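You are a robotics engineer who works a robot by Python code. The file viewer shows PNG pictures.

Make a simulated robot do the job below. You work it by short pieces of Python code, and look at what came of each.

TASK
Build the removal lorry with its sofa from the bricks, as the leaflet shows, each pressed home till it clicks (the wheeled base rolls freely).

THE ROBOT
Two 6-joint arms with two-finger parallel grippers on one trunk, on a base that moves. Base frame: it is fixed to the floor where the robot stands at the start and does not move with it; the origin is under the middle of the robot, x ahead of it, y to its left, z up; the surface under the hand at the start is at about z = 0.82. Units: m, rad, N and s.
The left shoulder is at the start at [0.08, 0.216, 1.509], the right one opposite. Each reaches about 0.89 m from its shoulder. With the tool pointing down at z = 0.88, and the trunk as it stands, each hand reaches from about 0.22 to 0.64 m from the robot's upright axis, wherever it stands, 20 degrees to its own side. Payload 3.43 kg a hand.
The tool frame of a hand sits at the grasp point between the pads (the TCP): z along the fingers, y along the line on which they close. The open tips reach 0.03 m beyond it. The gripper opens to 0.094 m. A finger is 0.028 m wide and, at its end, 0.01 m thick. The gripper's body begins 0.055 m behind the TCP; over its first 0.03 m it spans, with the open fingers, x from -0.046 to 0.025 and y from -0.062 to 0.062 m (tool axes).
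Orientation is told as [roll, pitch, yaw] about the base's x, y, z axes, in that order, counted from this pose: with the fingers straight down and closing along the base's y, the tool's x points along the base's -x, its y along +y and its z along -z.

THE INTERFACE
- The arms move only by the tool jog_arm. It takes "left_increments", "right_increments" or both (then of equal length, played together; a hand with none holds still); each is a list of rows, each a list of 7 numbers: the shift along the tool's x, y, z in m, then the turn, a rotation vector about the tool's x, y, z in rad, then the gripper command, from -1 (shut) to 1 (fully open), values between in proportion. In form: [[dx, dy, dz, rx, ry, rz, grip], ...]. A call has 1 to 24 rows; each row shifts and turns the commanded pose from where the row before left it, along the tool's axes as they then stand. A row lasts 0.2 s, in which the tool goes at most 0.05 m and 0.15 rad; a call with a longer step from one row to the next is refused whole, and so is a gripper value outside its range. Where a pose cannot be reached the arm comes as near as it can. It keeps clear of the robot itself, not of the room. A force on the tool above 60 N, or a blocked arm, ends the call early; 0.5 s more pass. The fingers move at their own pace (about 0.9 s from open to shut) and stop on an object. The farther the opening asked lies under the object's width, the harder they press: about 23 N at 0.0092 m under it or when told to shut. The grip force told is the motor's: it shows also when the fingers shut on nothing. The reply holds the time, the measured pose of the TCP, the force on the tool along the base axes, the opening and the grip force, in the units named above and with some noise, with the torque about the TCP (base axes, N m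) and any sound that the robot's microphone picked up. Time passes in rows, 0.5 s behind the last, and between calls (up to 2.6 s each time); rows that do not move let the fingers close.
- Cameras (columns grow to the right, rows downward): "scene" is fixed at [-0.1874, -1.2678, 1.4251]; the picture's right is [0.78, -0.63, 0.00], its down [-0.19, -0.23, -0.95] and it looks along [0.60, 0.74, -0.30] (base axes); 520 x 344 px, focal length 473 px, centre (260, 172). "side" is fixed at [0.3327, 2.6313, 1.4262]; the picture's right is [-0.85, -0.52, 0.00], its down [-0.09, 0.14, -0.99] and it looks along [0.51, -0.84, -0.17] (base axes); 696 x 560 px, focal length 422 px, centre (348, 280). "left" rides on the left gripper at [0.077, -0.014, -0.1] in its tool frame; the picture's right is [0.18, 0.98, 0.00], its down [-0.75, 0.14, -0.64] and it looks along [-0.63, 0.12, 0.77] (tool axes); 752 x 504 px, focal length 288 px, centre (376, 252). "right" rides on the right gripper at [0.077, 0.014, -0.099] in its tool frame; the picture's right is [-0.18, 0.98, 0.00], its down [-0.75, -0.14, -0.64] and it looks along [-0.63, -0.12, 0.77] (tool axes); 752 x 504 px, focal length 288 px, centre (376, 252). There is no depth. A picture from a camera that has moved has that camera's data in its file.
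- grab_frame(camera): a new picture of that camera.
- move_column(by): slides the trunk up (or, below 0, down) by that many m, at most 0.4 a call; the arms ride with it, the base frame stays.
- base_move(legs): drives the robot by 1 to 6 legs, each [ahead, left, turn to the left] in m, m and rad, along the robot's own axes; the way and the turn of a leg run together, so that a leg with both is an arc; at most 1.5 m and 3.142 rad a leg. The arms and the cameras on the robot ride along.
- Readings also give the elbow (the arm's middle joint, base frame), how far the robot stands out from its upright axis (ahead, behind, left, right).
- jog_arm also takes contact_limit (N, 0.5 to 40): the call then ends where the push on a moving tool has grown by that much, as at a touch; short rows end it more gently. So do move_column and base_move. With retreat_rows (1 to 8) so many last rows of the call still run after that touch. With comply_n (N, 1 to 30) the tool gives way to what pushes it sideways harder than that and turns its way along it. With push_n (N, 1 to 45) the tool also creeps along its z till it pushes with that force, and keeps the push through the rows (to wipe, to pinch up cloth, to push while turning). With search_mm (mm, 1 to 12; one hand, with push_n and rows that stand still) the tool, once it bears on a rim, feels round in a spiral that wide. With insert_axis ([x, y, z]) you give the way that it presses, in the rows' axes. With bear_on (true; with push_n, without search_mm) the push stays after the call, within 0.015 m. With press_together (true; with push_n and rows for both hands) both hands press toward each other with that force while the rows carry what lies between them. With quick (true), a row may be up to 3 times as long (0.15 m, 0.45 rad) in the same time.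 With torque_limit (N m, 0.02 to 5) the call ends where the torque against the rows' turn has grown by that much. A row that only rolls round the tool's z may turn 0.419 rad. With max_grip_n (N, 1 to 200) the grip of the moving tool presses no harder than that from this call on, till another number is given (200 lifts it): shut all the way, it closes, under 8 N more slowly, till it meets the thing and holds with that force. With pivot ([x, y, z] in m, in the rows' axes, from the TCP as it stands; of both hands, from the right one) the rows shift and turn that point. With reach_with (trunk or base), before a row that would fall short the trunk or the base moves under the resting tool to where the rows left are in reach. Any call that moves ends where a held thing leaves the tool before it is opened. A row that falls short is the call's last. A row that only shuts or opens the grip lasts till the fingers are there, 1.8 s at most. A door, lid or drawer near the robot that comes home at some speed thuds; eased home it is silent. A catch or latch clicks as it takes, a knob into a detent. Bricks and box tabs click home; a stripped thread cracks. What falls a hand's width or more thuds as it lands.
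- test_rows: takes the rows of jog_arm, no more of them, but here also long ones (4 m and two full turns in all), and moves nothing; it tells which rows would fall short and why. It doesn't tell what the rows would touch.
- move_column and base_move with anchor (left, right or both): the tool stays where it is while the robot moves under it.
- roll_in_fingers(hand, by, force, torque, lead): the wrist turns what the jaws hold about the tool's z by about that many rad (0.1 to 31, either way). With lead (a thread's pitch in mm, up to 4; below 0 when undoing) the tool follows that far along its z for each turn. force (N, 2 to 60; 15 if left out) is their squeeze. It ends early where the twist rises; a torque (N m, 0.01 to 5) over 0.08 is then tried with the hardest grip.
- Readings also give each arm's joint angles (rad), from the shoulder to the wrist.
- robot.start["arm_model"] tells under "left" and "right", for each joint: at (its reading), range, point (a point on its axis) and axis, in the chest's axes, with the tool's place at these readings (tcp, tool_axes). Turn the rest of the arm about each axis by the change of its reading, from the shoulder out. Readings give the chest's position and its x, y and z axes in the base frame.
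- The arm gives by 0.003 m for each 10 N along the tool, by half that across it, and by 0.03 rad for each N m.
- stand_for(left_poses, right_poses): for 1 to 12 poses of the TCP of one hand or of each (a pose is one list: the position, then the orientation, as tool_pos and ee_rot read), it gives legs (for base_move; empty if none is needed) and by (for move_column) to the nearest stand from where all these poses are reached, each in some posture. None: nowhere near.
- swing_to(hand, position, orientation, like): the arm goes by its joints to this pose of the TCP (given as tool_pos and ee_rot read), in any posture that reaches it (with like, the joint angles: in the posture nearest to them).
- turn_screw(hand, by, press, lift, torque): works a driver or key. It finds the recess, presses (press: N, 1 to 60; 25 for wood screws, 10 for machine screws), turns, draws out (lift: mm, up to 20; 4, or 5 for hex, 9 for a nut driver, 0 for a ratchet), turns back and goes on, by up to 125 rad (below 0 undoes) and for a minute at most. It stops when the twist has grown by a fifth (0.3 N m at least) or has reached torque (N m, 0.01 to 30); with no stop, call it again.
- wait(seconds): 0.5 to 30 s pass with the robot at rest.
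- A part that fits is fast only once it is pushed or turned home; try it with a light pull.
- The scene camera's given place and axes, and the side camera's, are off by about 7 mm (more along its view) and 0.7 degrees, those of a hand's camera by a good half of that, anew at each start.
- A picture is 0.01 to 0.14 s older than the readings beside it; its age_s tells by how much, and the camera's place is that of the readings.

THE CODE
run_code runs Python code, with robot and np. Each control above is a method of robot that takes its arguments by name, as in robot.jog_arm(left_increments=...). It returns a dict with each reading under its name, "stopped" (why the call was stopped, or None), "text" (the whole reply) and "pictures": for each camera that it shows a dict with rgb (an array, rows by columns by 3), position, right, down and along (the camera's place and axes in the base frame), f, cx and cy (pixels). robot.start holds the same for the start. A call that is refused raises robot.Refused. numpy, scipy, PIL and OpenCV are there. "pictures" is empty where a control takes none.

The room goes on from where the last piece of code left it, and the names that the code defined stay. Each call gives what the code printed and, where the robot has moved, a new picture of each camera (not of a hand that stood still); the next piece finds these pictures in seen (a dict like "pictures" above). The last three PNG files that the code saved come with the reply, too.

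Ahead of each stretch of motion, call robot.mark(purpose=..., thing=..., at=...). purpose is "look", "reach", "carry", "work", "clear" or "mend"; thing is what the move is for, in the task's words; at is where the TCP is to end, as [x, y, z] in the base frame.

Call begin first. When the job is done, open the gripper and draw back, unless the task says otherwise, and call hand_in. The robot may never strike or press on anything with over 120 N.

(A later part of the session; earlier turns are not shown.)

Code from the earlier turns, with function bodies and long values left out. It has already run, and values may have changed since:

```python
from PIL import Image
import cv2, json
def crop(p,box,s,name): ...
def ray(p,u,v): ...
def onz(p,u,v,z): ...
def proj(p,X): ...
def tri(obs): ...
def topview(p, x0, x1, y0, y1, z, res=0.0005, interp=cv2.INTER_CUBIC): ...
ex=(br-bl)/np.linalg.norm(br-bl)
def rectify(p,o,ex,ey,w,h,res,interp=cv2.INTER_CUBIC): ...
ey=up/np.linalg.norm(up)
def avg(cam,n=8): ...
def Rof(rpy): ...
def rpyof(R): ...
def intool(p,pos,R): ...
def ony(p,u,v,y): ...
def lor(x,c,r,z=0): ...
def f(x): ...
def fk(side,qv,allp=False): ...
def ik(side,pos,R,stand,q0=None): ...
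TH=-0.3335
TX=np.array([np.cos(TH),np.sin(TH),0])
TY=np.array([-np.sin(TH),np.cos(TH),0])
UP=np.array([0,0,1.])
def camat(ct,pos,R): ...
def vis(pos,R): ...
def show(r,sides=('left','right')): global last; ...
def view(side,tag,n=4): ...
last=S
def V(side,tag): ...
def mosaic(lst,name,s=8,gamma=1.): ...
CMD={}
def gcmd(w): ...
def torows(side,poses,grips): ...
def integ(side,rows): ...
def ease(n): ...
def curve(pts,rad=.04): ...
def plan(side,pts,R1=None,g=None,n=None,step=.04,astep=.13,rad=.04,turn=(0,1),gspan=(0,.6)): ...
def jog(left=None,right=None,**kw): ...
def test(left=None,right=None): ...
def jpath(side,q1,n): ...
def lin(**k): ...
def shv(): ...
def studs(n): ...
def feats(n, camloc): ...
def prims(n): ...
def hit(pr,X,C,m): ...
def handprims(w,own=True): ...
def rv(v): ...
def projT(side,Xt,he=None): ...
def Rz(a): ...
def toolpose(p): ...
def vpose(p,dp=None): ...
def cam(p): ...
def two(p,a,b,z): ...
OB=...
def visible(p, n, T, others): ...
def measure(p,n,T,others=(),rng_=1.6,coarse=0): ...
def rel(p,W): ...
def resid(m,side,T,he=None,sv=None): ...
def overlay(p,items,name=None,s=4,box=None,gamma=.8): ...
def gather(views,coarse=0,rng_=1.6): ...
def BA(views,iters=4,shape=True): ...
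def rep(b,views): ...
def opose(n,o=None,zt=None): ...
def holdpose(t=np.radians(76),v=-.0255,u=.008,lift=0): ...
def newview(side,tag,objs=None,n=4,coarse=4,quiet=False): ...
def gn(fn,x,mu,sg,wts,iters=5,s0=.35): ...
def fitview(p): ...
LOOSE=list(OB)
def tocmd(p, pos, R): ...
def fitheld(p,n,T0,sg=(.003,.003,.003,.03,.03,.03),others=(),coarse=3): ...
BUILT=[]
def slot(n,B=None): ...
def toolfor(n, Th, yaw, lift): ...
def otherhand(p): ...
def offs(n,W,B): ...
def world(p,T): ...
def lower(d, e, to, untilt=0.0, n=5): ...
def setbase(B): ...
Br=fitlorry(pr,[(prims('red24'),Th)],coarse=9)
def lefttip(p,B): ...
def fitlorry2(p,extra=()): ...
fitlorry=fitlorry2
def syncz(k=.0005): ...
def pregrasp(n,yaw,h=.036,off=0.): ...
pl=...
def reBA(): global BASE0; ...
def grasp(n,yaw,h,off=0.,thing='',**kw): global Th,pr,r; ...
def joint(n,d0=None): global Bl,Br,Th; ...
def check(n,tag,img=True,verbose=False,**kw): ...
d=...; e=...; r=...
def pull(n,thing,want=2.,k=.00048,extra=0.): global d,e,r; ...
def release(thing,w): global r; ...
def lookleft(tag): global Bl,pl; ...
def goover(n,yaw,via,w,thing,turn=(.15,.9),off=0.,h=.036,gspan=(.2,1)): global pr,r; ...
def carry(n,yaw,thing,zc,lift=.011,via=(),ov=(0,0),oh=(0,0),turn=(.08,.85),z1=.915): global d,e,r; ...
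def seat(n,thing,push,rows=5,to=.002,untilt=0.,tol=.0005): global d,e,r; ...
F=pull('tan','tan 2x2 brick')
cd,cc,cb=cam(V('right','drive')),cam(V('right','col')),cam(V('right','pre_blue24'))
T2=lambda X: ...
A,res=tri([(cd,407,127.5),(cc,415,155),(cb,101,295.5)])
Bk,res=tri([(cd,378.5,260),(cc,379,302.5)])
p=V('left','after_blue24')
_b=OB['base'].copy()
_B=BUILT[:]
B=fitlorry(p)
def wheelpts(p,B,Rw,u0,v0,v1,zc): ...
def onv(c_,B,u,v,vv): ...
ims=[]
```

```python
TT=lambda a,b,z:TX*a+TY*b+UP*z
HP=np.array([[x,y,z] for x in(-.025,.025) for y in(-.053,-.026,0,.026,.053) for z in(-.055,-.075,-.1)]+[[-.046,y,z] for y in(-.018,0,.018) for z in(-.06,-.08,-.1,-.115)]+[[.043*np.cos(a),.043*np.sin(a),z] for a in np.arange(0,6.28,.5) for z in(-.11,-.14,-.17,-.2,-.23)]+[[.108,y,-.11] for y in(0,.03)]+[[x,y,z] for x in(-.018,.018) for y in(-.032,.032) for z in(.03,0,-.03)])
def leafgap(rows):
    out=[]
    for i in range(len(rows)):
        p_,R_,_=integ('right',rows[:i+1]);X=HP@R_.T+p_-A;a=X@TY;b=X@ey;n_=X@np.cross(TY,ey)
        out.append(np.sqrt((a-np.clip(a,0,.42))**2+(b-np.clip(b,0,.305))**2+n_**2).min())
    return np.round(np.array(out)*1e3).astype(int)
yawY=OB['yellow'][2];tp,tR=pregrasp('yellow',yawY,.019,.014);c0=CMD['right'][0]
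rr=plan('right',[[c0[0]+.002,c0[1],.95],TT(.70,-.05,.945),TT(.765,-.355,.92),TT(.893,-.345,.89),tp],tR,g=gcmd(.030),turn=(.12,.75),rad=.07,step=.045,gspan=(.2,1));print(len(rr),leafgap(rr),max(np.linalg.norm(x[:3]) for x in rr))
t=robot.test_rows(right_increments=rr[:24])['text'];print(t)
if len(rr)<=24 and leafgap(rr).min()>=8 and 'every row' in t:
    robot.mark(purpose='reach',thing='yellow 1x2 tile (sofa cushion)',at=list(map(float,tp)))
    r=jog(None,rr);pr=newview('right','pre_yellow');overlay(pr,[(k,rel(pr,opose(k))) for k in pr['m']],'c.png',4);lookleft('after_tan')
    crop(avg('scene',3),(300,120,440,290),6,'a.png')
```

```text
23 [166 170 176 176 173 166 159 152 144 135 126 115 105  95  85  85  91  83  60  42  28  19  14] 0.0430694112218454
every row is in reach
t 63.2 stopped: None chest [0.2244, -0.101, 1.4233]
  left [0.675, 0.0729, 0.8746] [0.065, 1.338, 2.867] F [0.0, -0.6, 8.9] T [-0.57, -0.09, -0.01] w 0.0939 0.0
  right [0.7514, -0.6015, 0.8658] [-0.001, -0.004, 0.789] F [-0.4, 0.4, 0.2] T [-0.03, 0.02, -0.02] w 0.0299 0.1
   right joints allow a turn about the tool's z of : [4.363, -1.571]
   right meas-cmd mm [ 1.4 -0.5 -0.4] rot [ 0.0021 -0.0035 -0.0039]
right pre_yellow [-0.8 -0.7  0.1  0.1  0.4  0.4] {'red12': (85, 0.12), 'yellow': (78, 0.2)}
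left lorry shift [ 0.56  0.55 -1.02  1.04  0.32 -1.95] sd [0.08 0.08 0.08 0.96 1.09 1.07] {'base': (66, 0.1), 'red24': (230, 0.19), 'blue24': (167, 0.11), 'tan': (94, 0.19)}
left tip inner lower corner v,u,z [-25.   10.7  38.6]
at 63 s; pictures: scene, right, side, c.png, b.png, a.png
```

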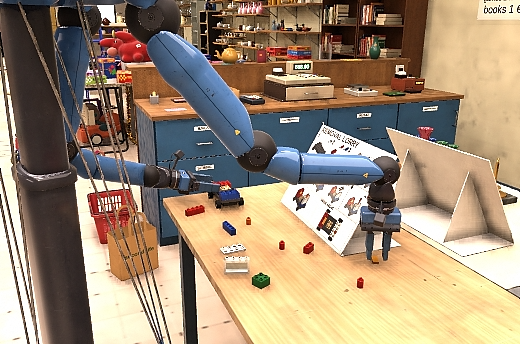

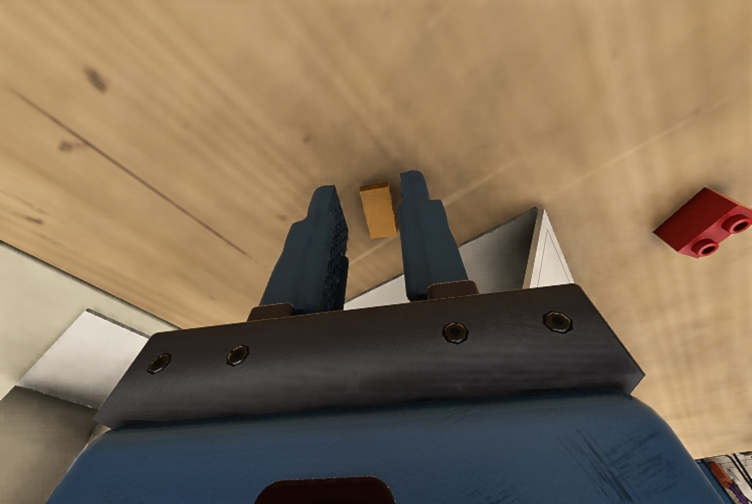

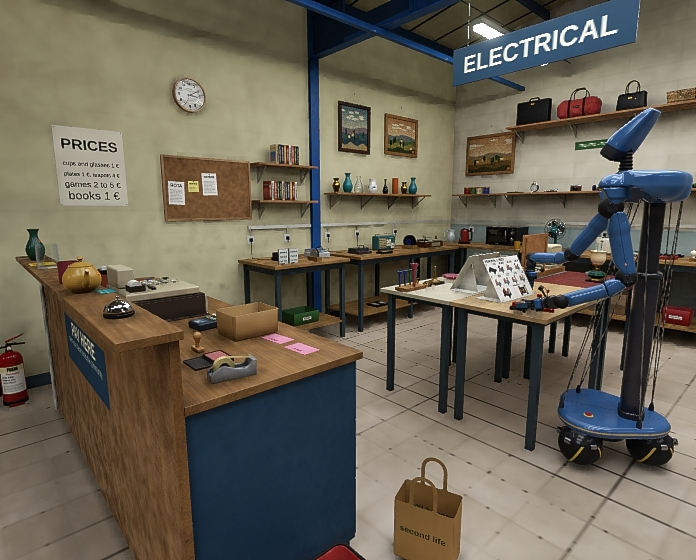

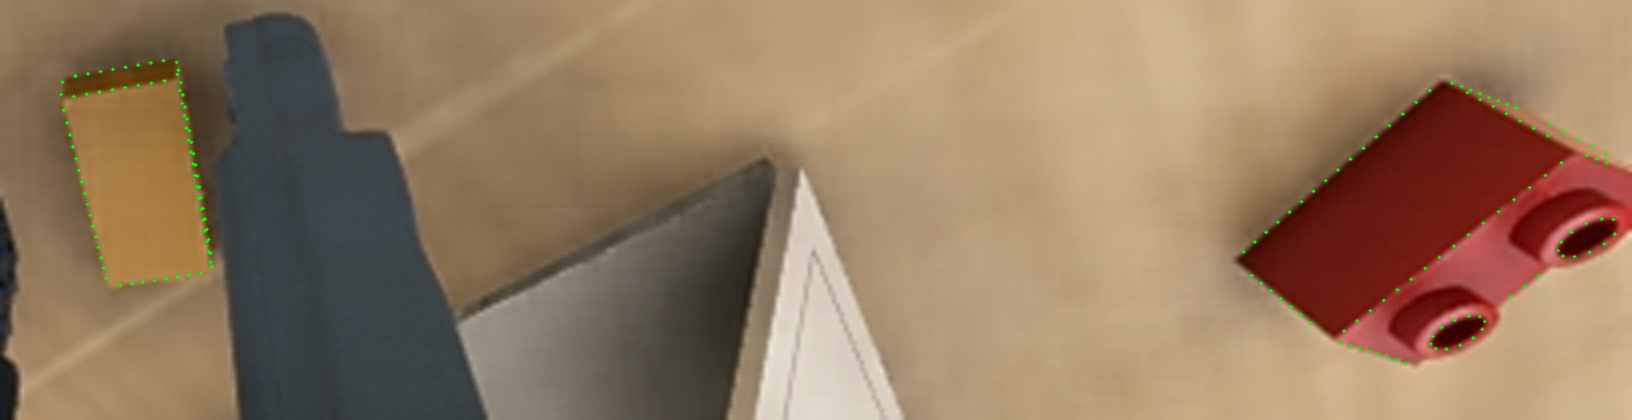

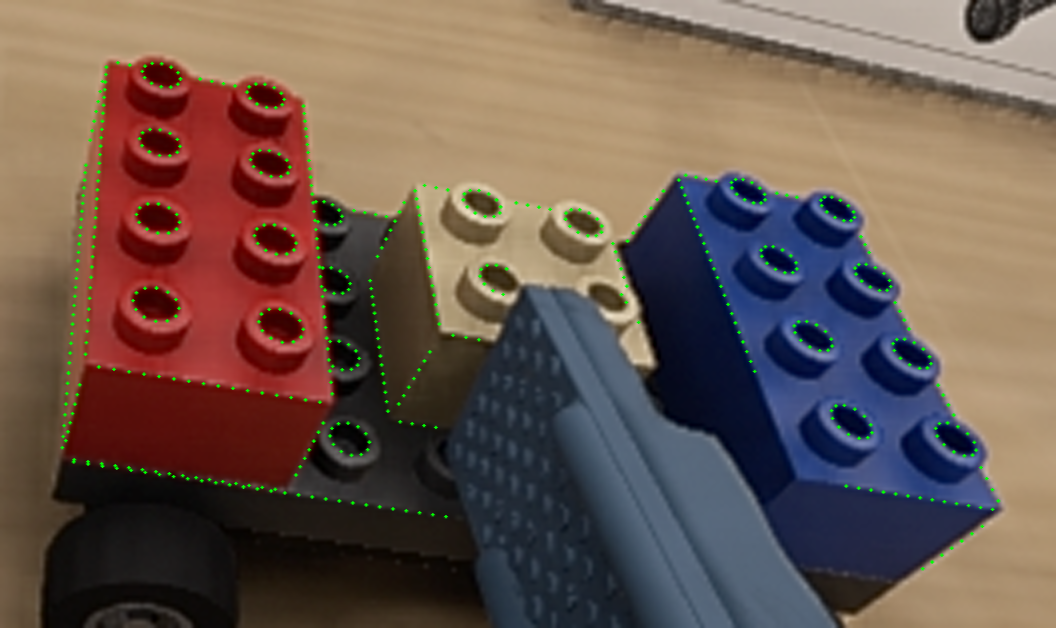

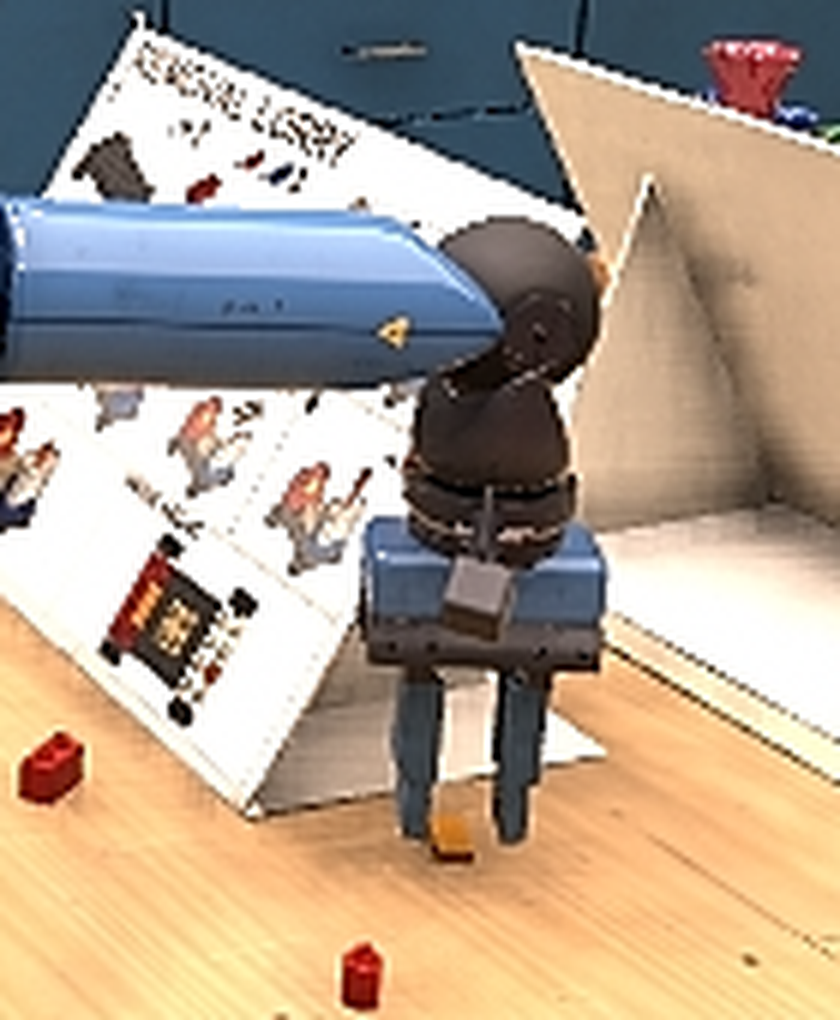

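```python
reBA()
tp,tR=pregrasp('yellow',OB['yellow'][2],.003,.006);gp,gR=tocmd(pr,tp,tR);c=CMD['right'][0]
rr=plan('right',[[gp[0],gp[1],c[2]-.009],gp],gR,n=5,turn=(0,.4),rad=.004);print(leafgap(rr))
robot.mark(purpose='reach',thing='yellow 1x2 tile (sofa cushion)',at=list(map(float,gp)))
r=jog(None,rr,contact_limit=3);pr=newview('right','low_yellow');T_=rel(pr,opose('yellow'));print(T_[0]*1e3,T_[1][:,2],T_[1][:,0])
if not r['stopped'] and .0308<T_[0][2]<.0327:
    r=jog(None,[[0,0,0,0,0,0,-1]]);pr=newview('right','grip_yellow',objs=['red12','tan'][:1])
    Th=fitheld(pr,'yellow',rel(pr,opose('yellow')),(.001,.002,.0005,.004,.004,.03),coarse=3);overlay(pr,[('yellow',Th)],'a.png',10)
```

```text
HE [-7.42  1.52  4.81  2.24  7.21  0.72  0.88 -0.01] {'H': 18.7, 'hs': 4.38, 'rh': 2.89, 'rs': 4.6, 'gap': 0.27, 'hp': 5.8, 'hw': 38.52, 'deck': 31.91, 'rr': 7.64, 'zt': 818.36, 'fw': 13.39, 'fz': 28.9}
[13 10  6  6  6]
t 64.5 stopped: None chest [0.2244, -0.101, 1.4233]
  left [0.675, 0.0728, 0.8746] [0.064, 1.338, 2.865] F [0.9, -0.3, 9.1] T [-0.57, -0.07, 0.04] w 0.0939 0.0
  right [0.755, -0.5939, 0.8504] [-0.003, 0.004, 0.789] F [-0.8, 0.0, -0.1] T [-0.06, -0.02, 0.0] w 0.0299 0.1
   right joints allow a turn about the tool's z of : [4.363, -1.571]
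   right meas-cmd mm [-0.5  0.5  0.1] rot [-0.0034 -0.0023 -0.0035]
right low_yellow [-0.  -0.8 -0.1 -0.3 -0.1  0.5] {'red12': (50, 0.09), 'yellow': (78, 0.2)}
[-6.032  -0.912  31.8298] [ 0.0048 -0.002  -1.    ] [-1.      0.0001 -0.0048]
t 65.3 stopped: None chest [0.2244, -0.101, 1.4233]
  left [0.675, 0.0729, 0.8746] [0.064, 1.338, 2.865] F [-0.2, 0.0, 9.4] T [-0.51, -0.07, 0.01] w 0.0939 0.1
  right [0.7546, -0.594, 0.8505] [-0.003, 0.002, 0.789] F [-0.2, -0.2, -0.4] T [0.0, 0.0, -0.02] w 0.0149 22.8
   left_mean force : [0.14, -0.02, 9.58]
   right_mean force : [0.17, -0.15, 0.42]
   right joints allow a turn about the tool's z of : [4.363, -1.571]
   right meas-cmd mm [-0.9  0.4  0.2] rot [-0.002  -0.0038 -0.0035]
right grip_yellow [-0.  -0.6 -0.6 -0.4 -0.2  0.2] {'red12': (51, 0.09)}
held yellow bottom centre in tool [-5.97 -1.2  31.44] tilt [ 0.0039 -0.0025] xaxis [-1.      0.0057 -0.0039] sd [ 0.26  2.    0.47  4.    3.93 21.37] 17 0.22
at 65 s; pictures: scene, right, side, a.png
```

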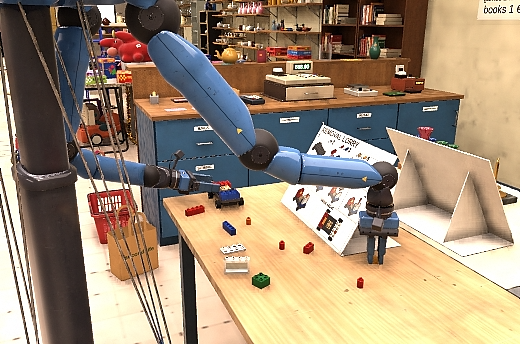

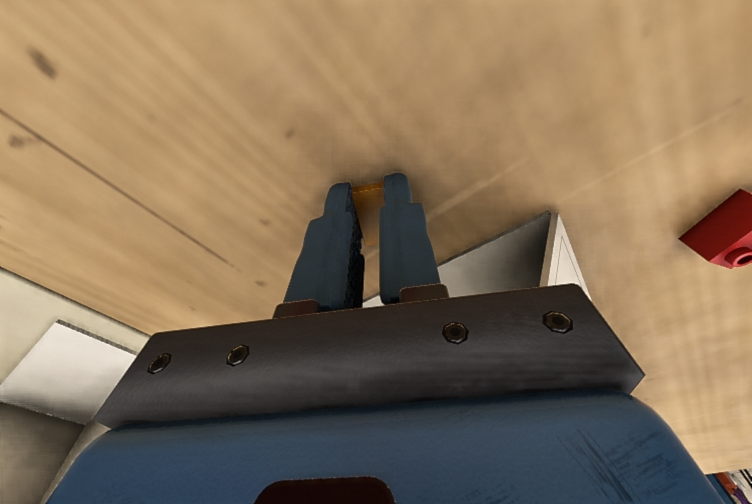

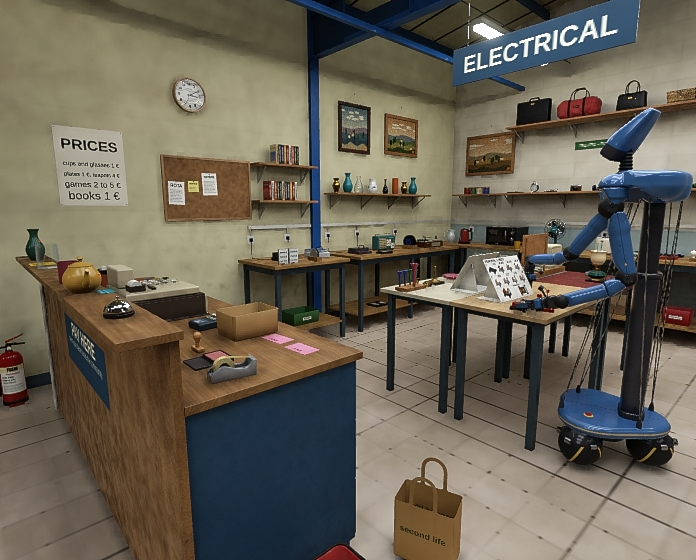

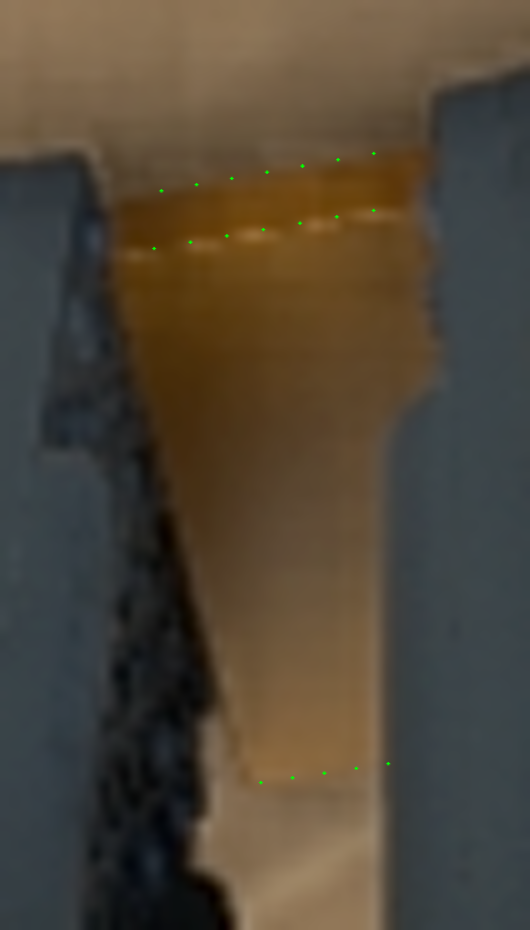

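```python
LOOSE.remove('yellow')
Th=(np.array([-.00603,-.0002,.0317]),T_[1])
tp,tR=toolfor('yellow',Th,OB['base'][2]+np.pi,.010);c0,cR,_=CMD['right']
rr=plan('right',[c0+cR[:,0]*.004+UP*.012,TT(.89,-.345,.885),TT(.765,-.355,.92),TT(.68,-.03,.95),[tp[0],tp[1],.95],tp],tR,turn=(.2,.92),rad=.06,step=.045,astep=.14,n=24)
print(len(rr),leafgap(rr),max(np.linalg.norm(x[:3]) for x in rr),max(np.linalg.norm(x[3:6]) for x in rr))
t=robot.test_rows(right_increments=rr[:24])['text'];print(t)
if leafgap(rr).min()>=6 and 'every row' in t and max(np.linalg.norm(x[:3]) for x in rr)<.05 and max(np.linalg.norm(x[3:6]) for x in rr)<.15:
    robot.mark(purpose='carry',thing='yellow 1x2 tile (sofa cushion)',at=list(map(float,tp)))
    r=jog(None,rr);d,e=check('yellow','hover_',sg=(.0005,.0002,.0004,.004,.004,.004),verbose=True)
```

```text
24 [  8  18  33  55  79  94  86  93 107 117 125 134 142 150 155 159 163 167 168 171 178 181 175 171] 0.04872283533975492 0.1516651596094053
every row is in reach
at 65 s; pictures: scene, side
```

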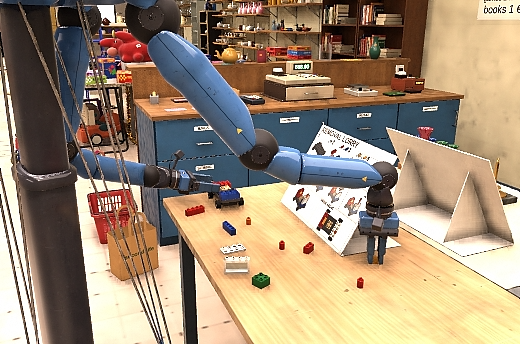

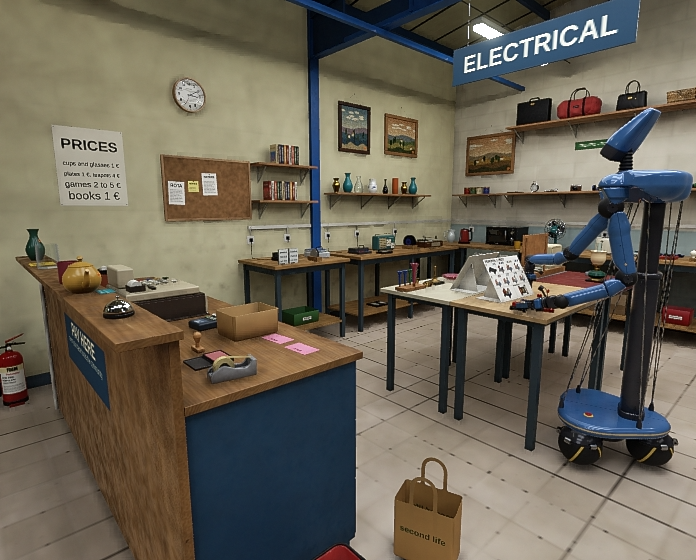

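```python
rr=plan('right',[c0+cR[:,0]*.004+UP*.012,TT(.89,-.345,.885),TT(.765,-.355,.92),TT(.68,-.03,.95),[tp[0],tp[1],.95],tp],tR,turn=(.15,.93),rad=.06,step=.045,astep=.137,n=24)
print(len(rr),leafgap(rr),max(np.linalg.norm(x[:3]) for x in rr),max(np.linalg.norm(x[3:6]) for x in rr))
if leafgap(rr).min()>=6 and max(np.linalg.norm(x[:3]) for x in rr)<.05 and max(np.linalg.norm(x[3:6]) for x in rr)<.15:
    robot.mark(purpose='carry',thing='yellow 1x2 tile (sofa cushion)',at=list(map(float,tp)))
    r=jog(None,rr);d,e=check('yellow','hover_',sg=(.0005,.0002,.0004,.004,.004,.004),verbose=True)
    mosaic([(pl,(340,100,480,260))],'b.png',7,.7)
```

```text
24 [  8  18  33  53  77  92  86  93 105 114 123 132 142 149 155 159 163 168 168 171 178 181 175 171] 0.04740754081386606 0.1449905911274328
t 70.5 stopped: None chest [0.2244, -0.1009, 1.4233]
  left [0.6749, 0.0729, 0.8746] [0.065, 1.339, 2.868] F [-0.6, 0.2, 9.5] T [-0.57, -0.05, 0.01] w 0.0939 0.0
  right [0.7219, 0.0388, 0.9124] [-0.003, 0.003, 2.816] F [-0.5, 0.2, 0.7] T [0.0, -0.01, 0.01] w 0.0149 23.0
   right joints allow a turn about the tool's z of : [5.061, -0.873]
   right meas-cmd mm [1.3 1.3 0.6] rot [ 0.0019 -0.0038  0.0002]
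held yellow bottom centre in tool [-6.23 -0.22 31.5 ] tilt [ 0.0045 -0.0019] xaxis [-1.      0.0002 -0.0045] sd [0.21 0.18 0.34 3.99 3.86 3.93] 20 0.4
right lorry shift [ 0.02 -0.    0.04  0.06  0.53 -0.01] sd [0.05 0.03 0.1  1.23 1.14 0.73] {'base': (157, 0.2), 'red24': (89, 0.3), 'blue24': (248, 0.1), 'tan': (117, 0.1)}
   offset v,u,z mm [ 2.17  0.2  11.17] yaw 0.0006 tilt [ 0.001  -0.0003]
left lorry shift [ 2.44 -0.2  -0.98  0.64 -0.05 -1.39] sd [0.08 0.08 0.09 1.01 1.19 1.08] {'base': (56, 0.1), 'red24': (165, 0.2), 'blue24': (167, 0.11), 'tan': (84, 0.2)}
   left: [0.33 0.21 0.76 5.89 5.16 5.78] 34 0.2
   offset v,u,z mm [ 1.68  0.29 11.11] yaw 0.0002 tilt [-0.0011 -0.0001]

right only [ 2.17  0.2  11.17] left [ 1.68  0.29 11.11]
joint [('r', 'base', 157, 0.2), ('r', 'red24', 89, 0.3), ('r', 'blue24', 248, 0.1), ('r', 'tan', 121, 0.1), ('r', 'yellow', 20, 0.3), ('l', 'base', 59, 0.1), ('l', 'red24', 171, 0.2), ('l', 'blue24', 167, 0.11), ('l', 'tan', 85, 0.2), ('l', 'yellow', 29, 0.11)] sd [0.11 0.18 0.11 5.81 3.74 9.17]
   offset v,u,z mm [ 1.88  0.27 10.9 ] yaw 0.0004 tilt [ 0.0004 -0.0005]
   in tool [-6.5  -0.29 31.76] [ 0.0043 -0.0017] base [ 0.7004  0.0026 -0.3259]
left tip inner lower corner v,u,z [-25.1  10.6  38.6]
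at 71 s; pictures: scene, right, side, a.png, b.png
```

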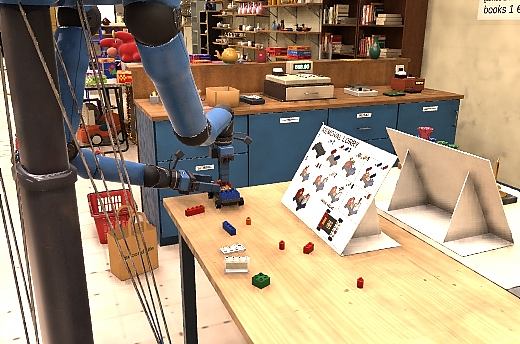

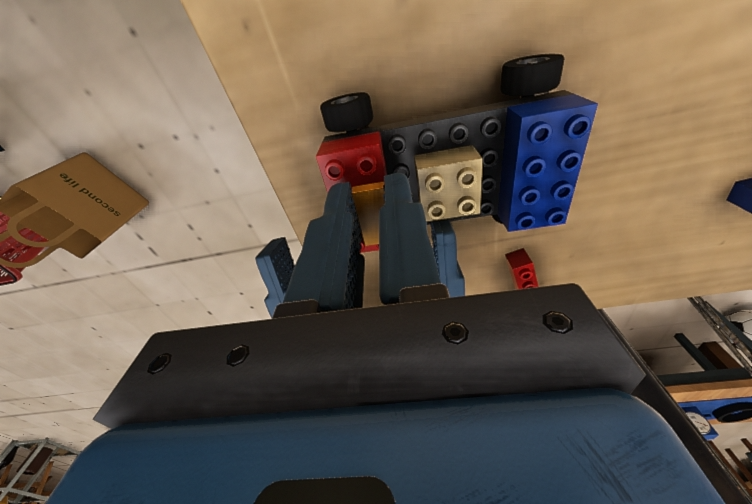

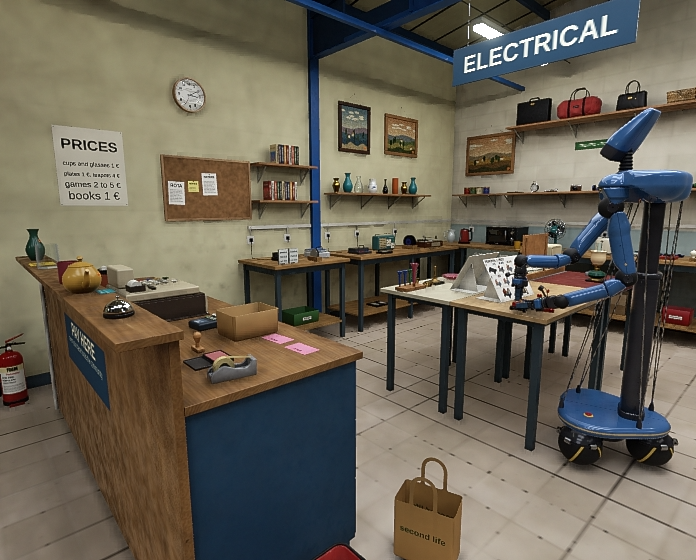

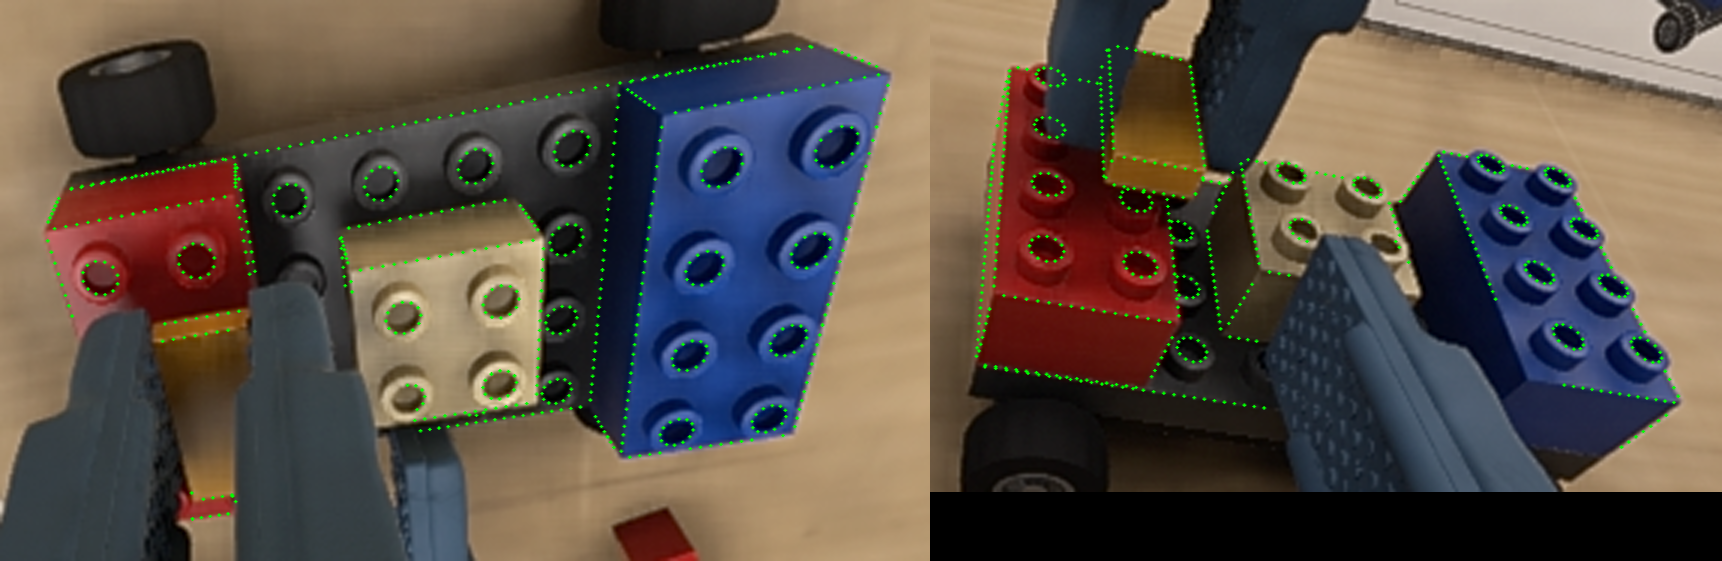

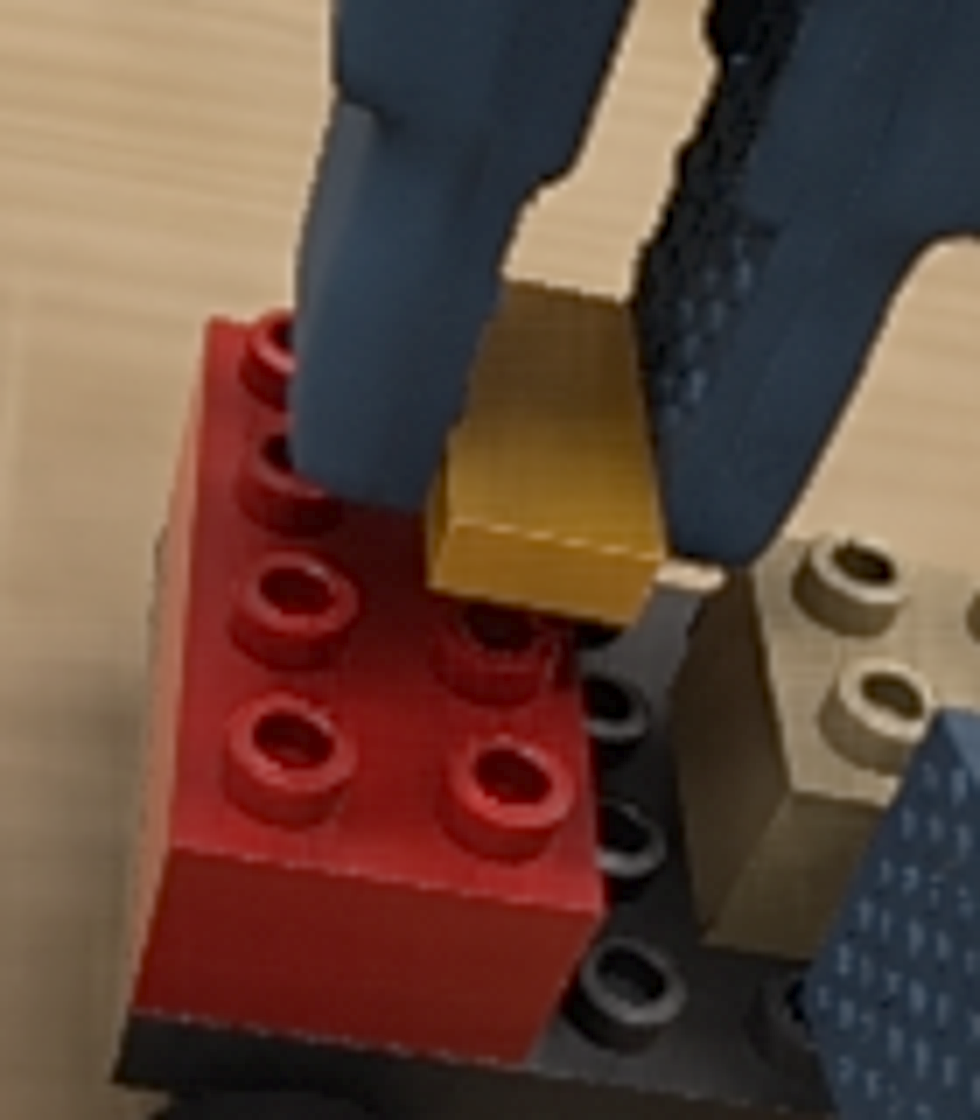

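```python
rr,pe=lower(d,e,.001)
robot.mark(purpose='work',thing='set the yellow tile on its studs',at=list(map(float,pe)))
r=jog(None,rr,contact_limit=8);d,e=check('yellow','touch_',sg=(.0005,.0002,.0004,.004,.004,.004))
mosaic([(pl,(340,100,480,260))],'b.png',7,.7)
```

```text
t 71.9 stopped: None chest [0.2232, -0.1008, 1.4239]
  left [0.6746, 0.0729, 0.8747] [0.06, 1.338, 2.865] F [0.1, -0.6, 9.8] T [-0.5, -0.07, -0.03] w 0.0939 0.0
  right [0.7202, 0.0389, 0.9059] [-0.004, 0.004, 2.815] F [0.3, -0.3, 5.1] T [0.06, 0.05, -0.01] w 0.0149 22.4
   right joints allow a turn about the tool's z of : [5.061, -0.873]
   right meas-cmd mm [1.5 1.  4. ] rot [ 0.0025 -0.0051 -0.0004]
right only [0.31 0.5  3.93] left [-0.08  0.48  4.27]
joint [('r', 'base', 151, 0.2), ('r', 'red24', 91, 0.31), ('r', 'blue24', 242, 0.1), ('r', 'tan', 119, 0.2), ('r', 'yellow', 20, 0.45), ('l', 'base', 58, 0.15), ('l', 'red24', 142, 0.2), ('l', 'blue24', 164, 0.1), ('l', 'tan', 83, 0.2), ('l', 'yellow', 30, 0.11)] sd [0.11 0.18 0.12 5.82 3.72 9.2 ]
   offset v,u,z mm [0.27 0.45 3.96] yaw 0.0005 tilt [-0.0004 -0.0032]
   in tool [-6.36 -0.24 31.74] [ 0.0037 -0.0021] base [ 0.7007  0.0024 -0.3272]
left tip inner lower corner v,u,z [-25.4  10.1  38.7]
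at 72 s; pictures: scene, right, side, a.png, b.png
```

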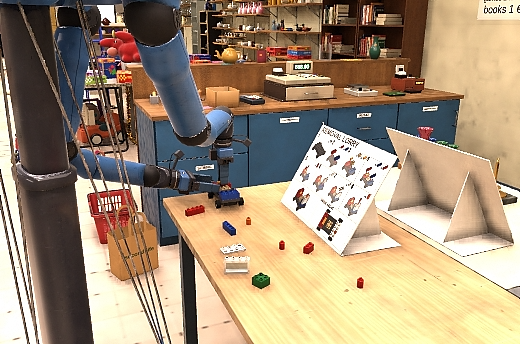

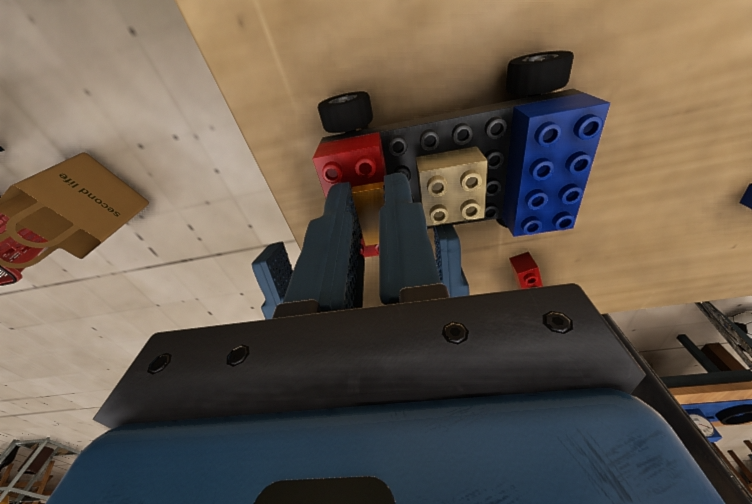

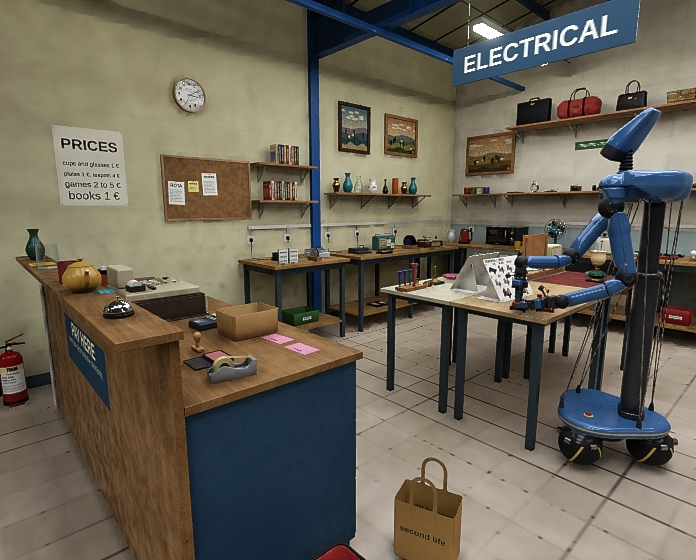

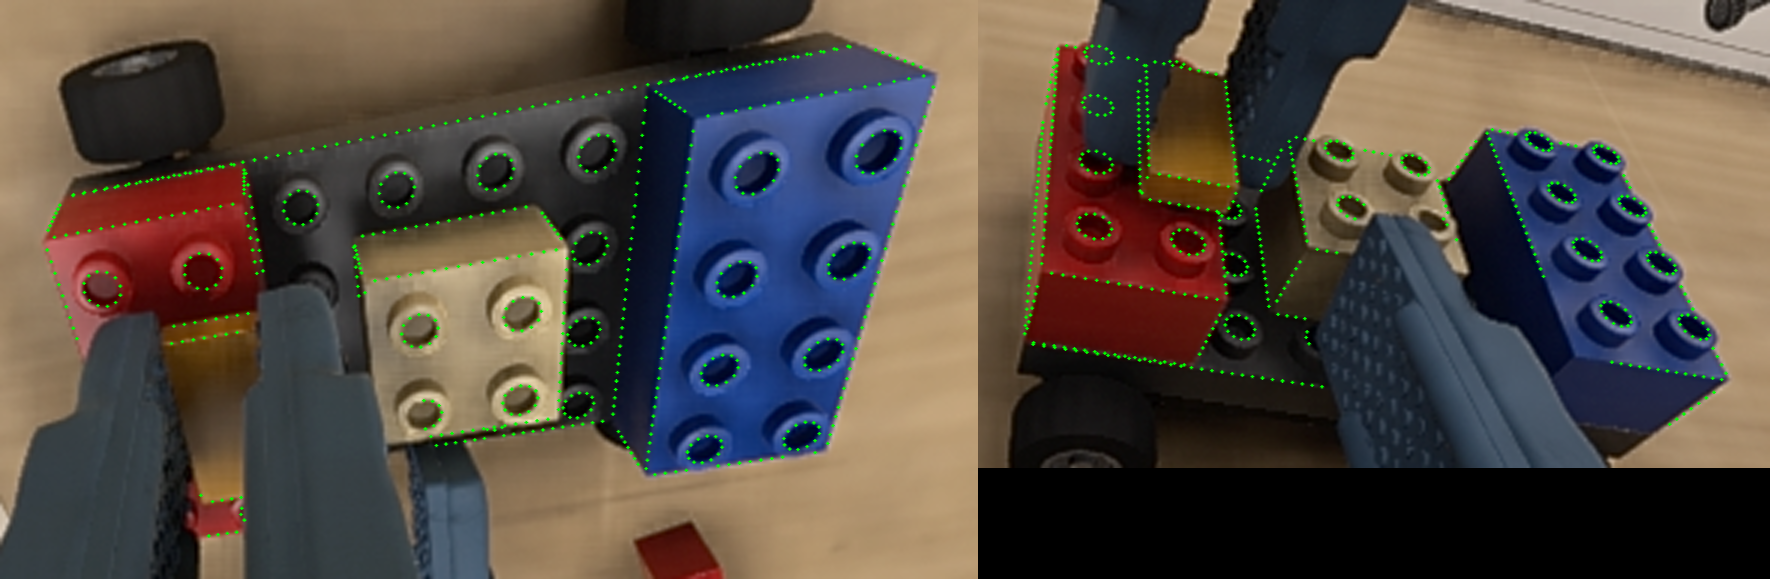

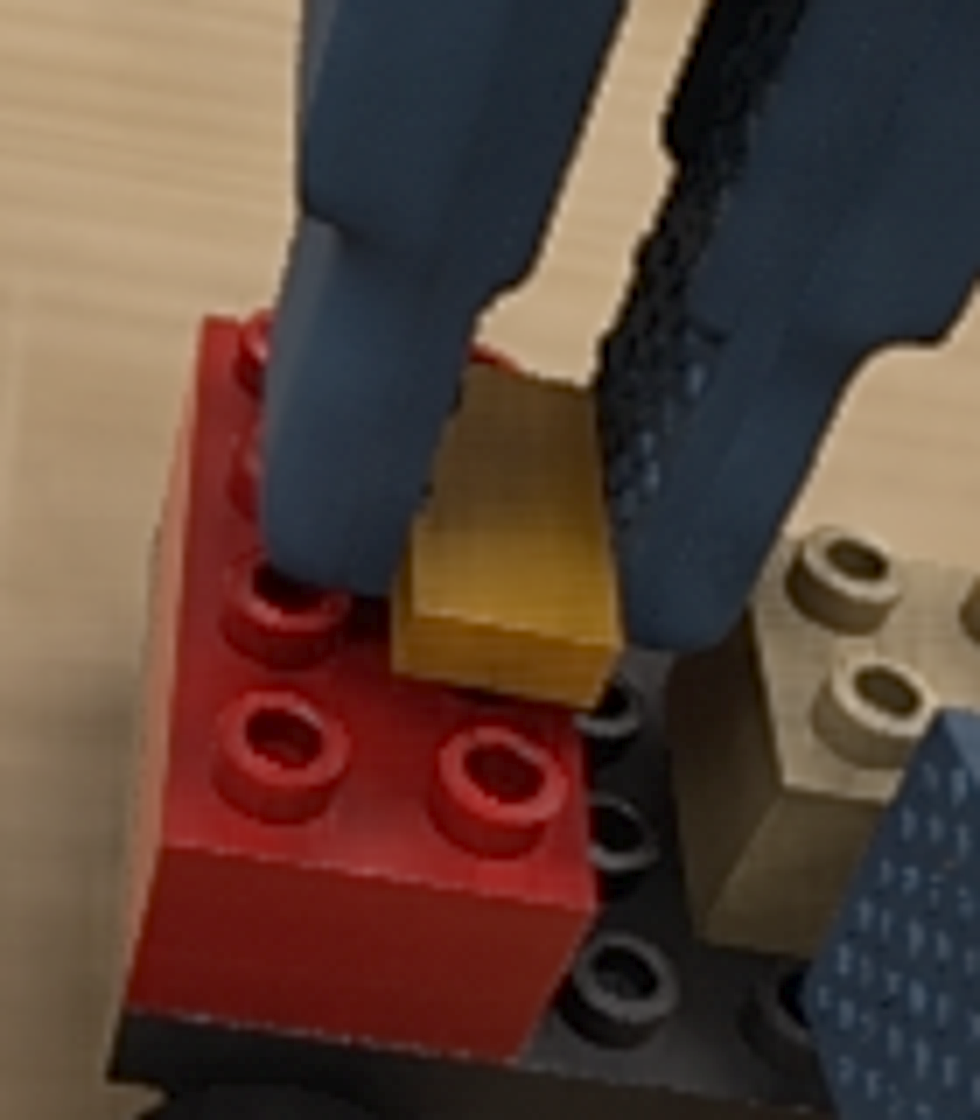

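```python
r=jog(None,plan('right',[CMD['right'][0]-TX*.0002-TY*.0003+UP*.0015],n=2));d,e=check('yellow','rest_',sg=(.0005,.0002,.0004,.004,.004,.004))
if np.hypot(*d[:2])<.0005 and d[2]<.0046:
    robot.mark(purpose='work',thing='let the yellow tile rest on its studs',at=list(map(float,last['right_tool_pos'])))
    r=jog(None,[[0,0,0,0,0,0,gcmd(.021)]]);d,e=check('yellow','free_',sg=(.001,.001,.001,.01,.01,.01))
mosaic([(pl,(340,100,480,260)),(pr,(300,120,440,280))],'b.png',6,.7)
```

```text
t 72.5 stopped: None chest [0.2233, -0.1007, 1.4238]
  left [0.6746, 0.0729, 0.8747] [0.064, 1.337, 2.865] F [-0.8, 0.0, 10.1] T [-0.55, -0.1, -0.02] w 0.0939 0.1
  right [0.7202, 0.0389, 0.9059] [-0.004, 0.004, 2.815] F [0.6, -0.4, 4.6] T [0.09, 0.05, -0.02] w 0.0149 22.7
   right joints allow a turn about the tool's z of : [5.061, -0.873]
   right meas-cmd mm [1.8 1.2 2.5] rot [ 0.0025 -0.0051 -0.0004]
right only [0.34 0.44 3.96] left [-0.05  0.47  4.22]
joint [('r', 'base', 151, 0.2), ('r', 'red24', 94, 0.39), ('r', 'blue24', 244, 0.1), ('r', 'tan', 119, 0.2), ('r', 'yellow', 20, 0.44), ('l', 'base', 58, 0.2), ('l', 'red24', 142, 0.2), ('l', 'blue24', 164, 0.1), ('l', 'tan', 83, 0.2), ('l', 'yellow', 30, 0.11)] sd [0.11 0.18 0.12 5.82 3.7  9.21]
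   offset v,u,z mm [0.28 0.45 3.94] yaw 0.001 tilt [-0.0007 -0.0029]
   in tool [-6.34 -0.26 31.71] [ 0.0031 -0.0024] base [ 0.7007  0.0024 -0.327 ]
left tip inner lower corner v,u,z [-25.4  10.1  38.7]
at 73 s; pictures: scene, side, a.png, b.png
```

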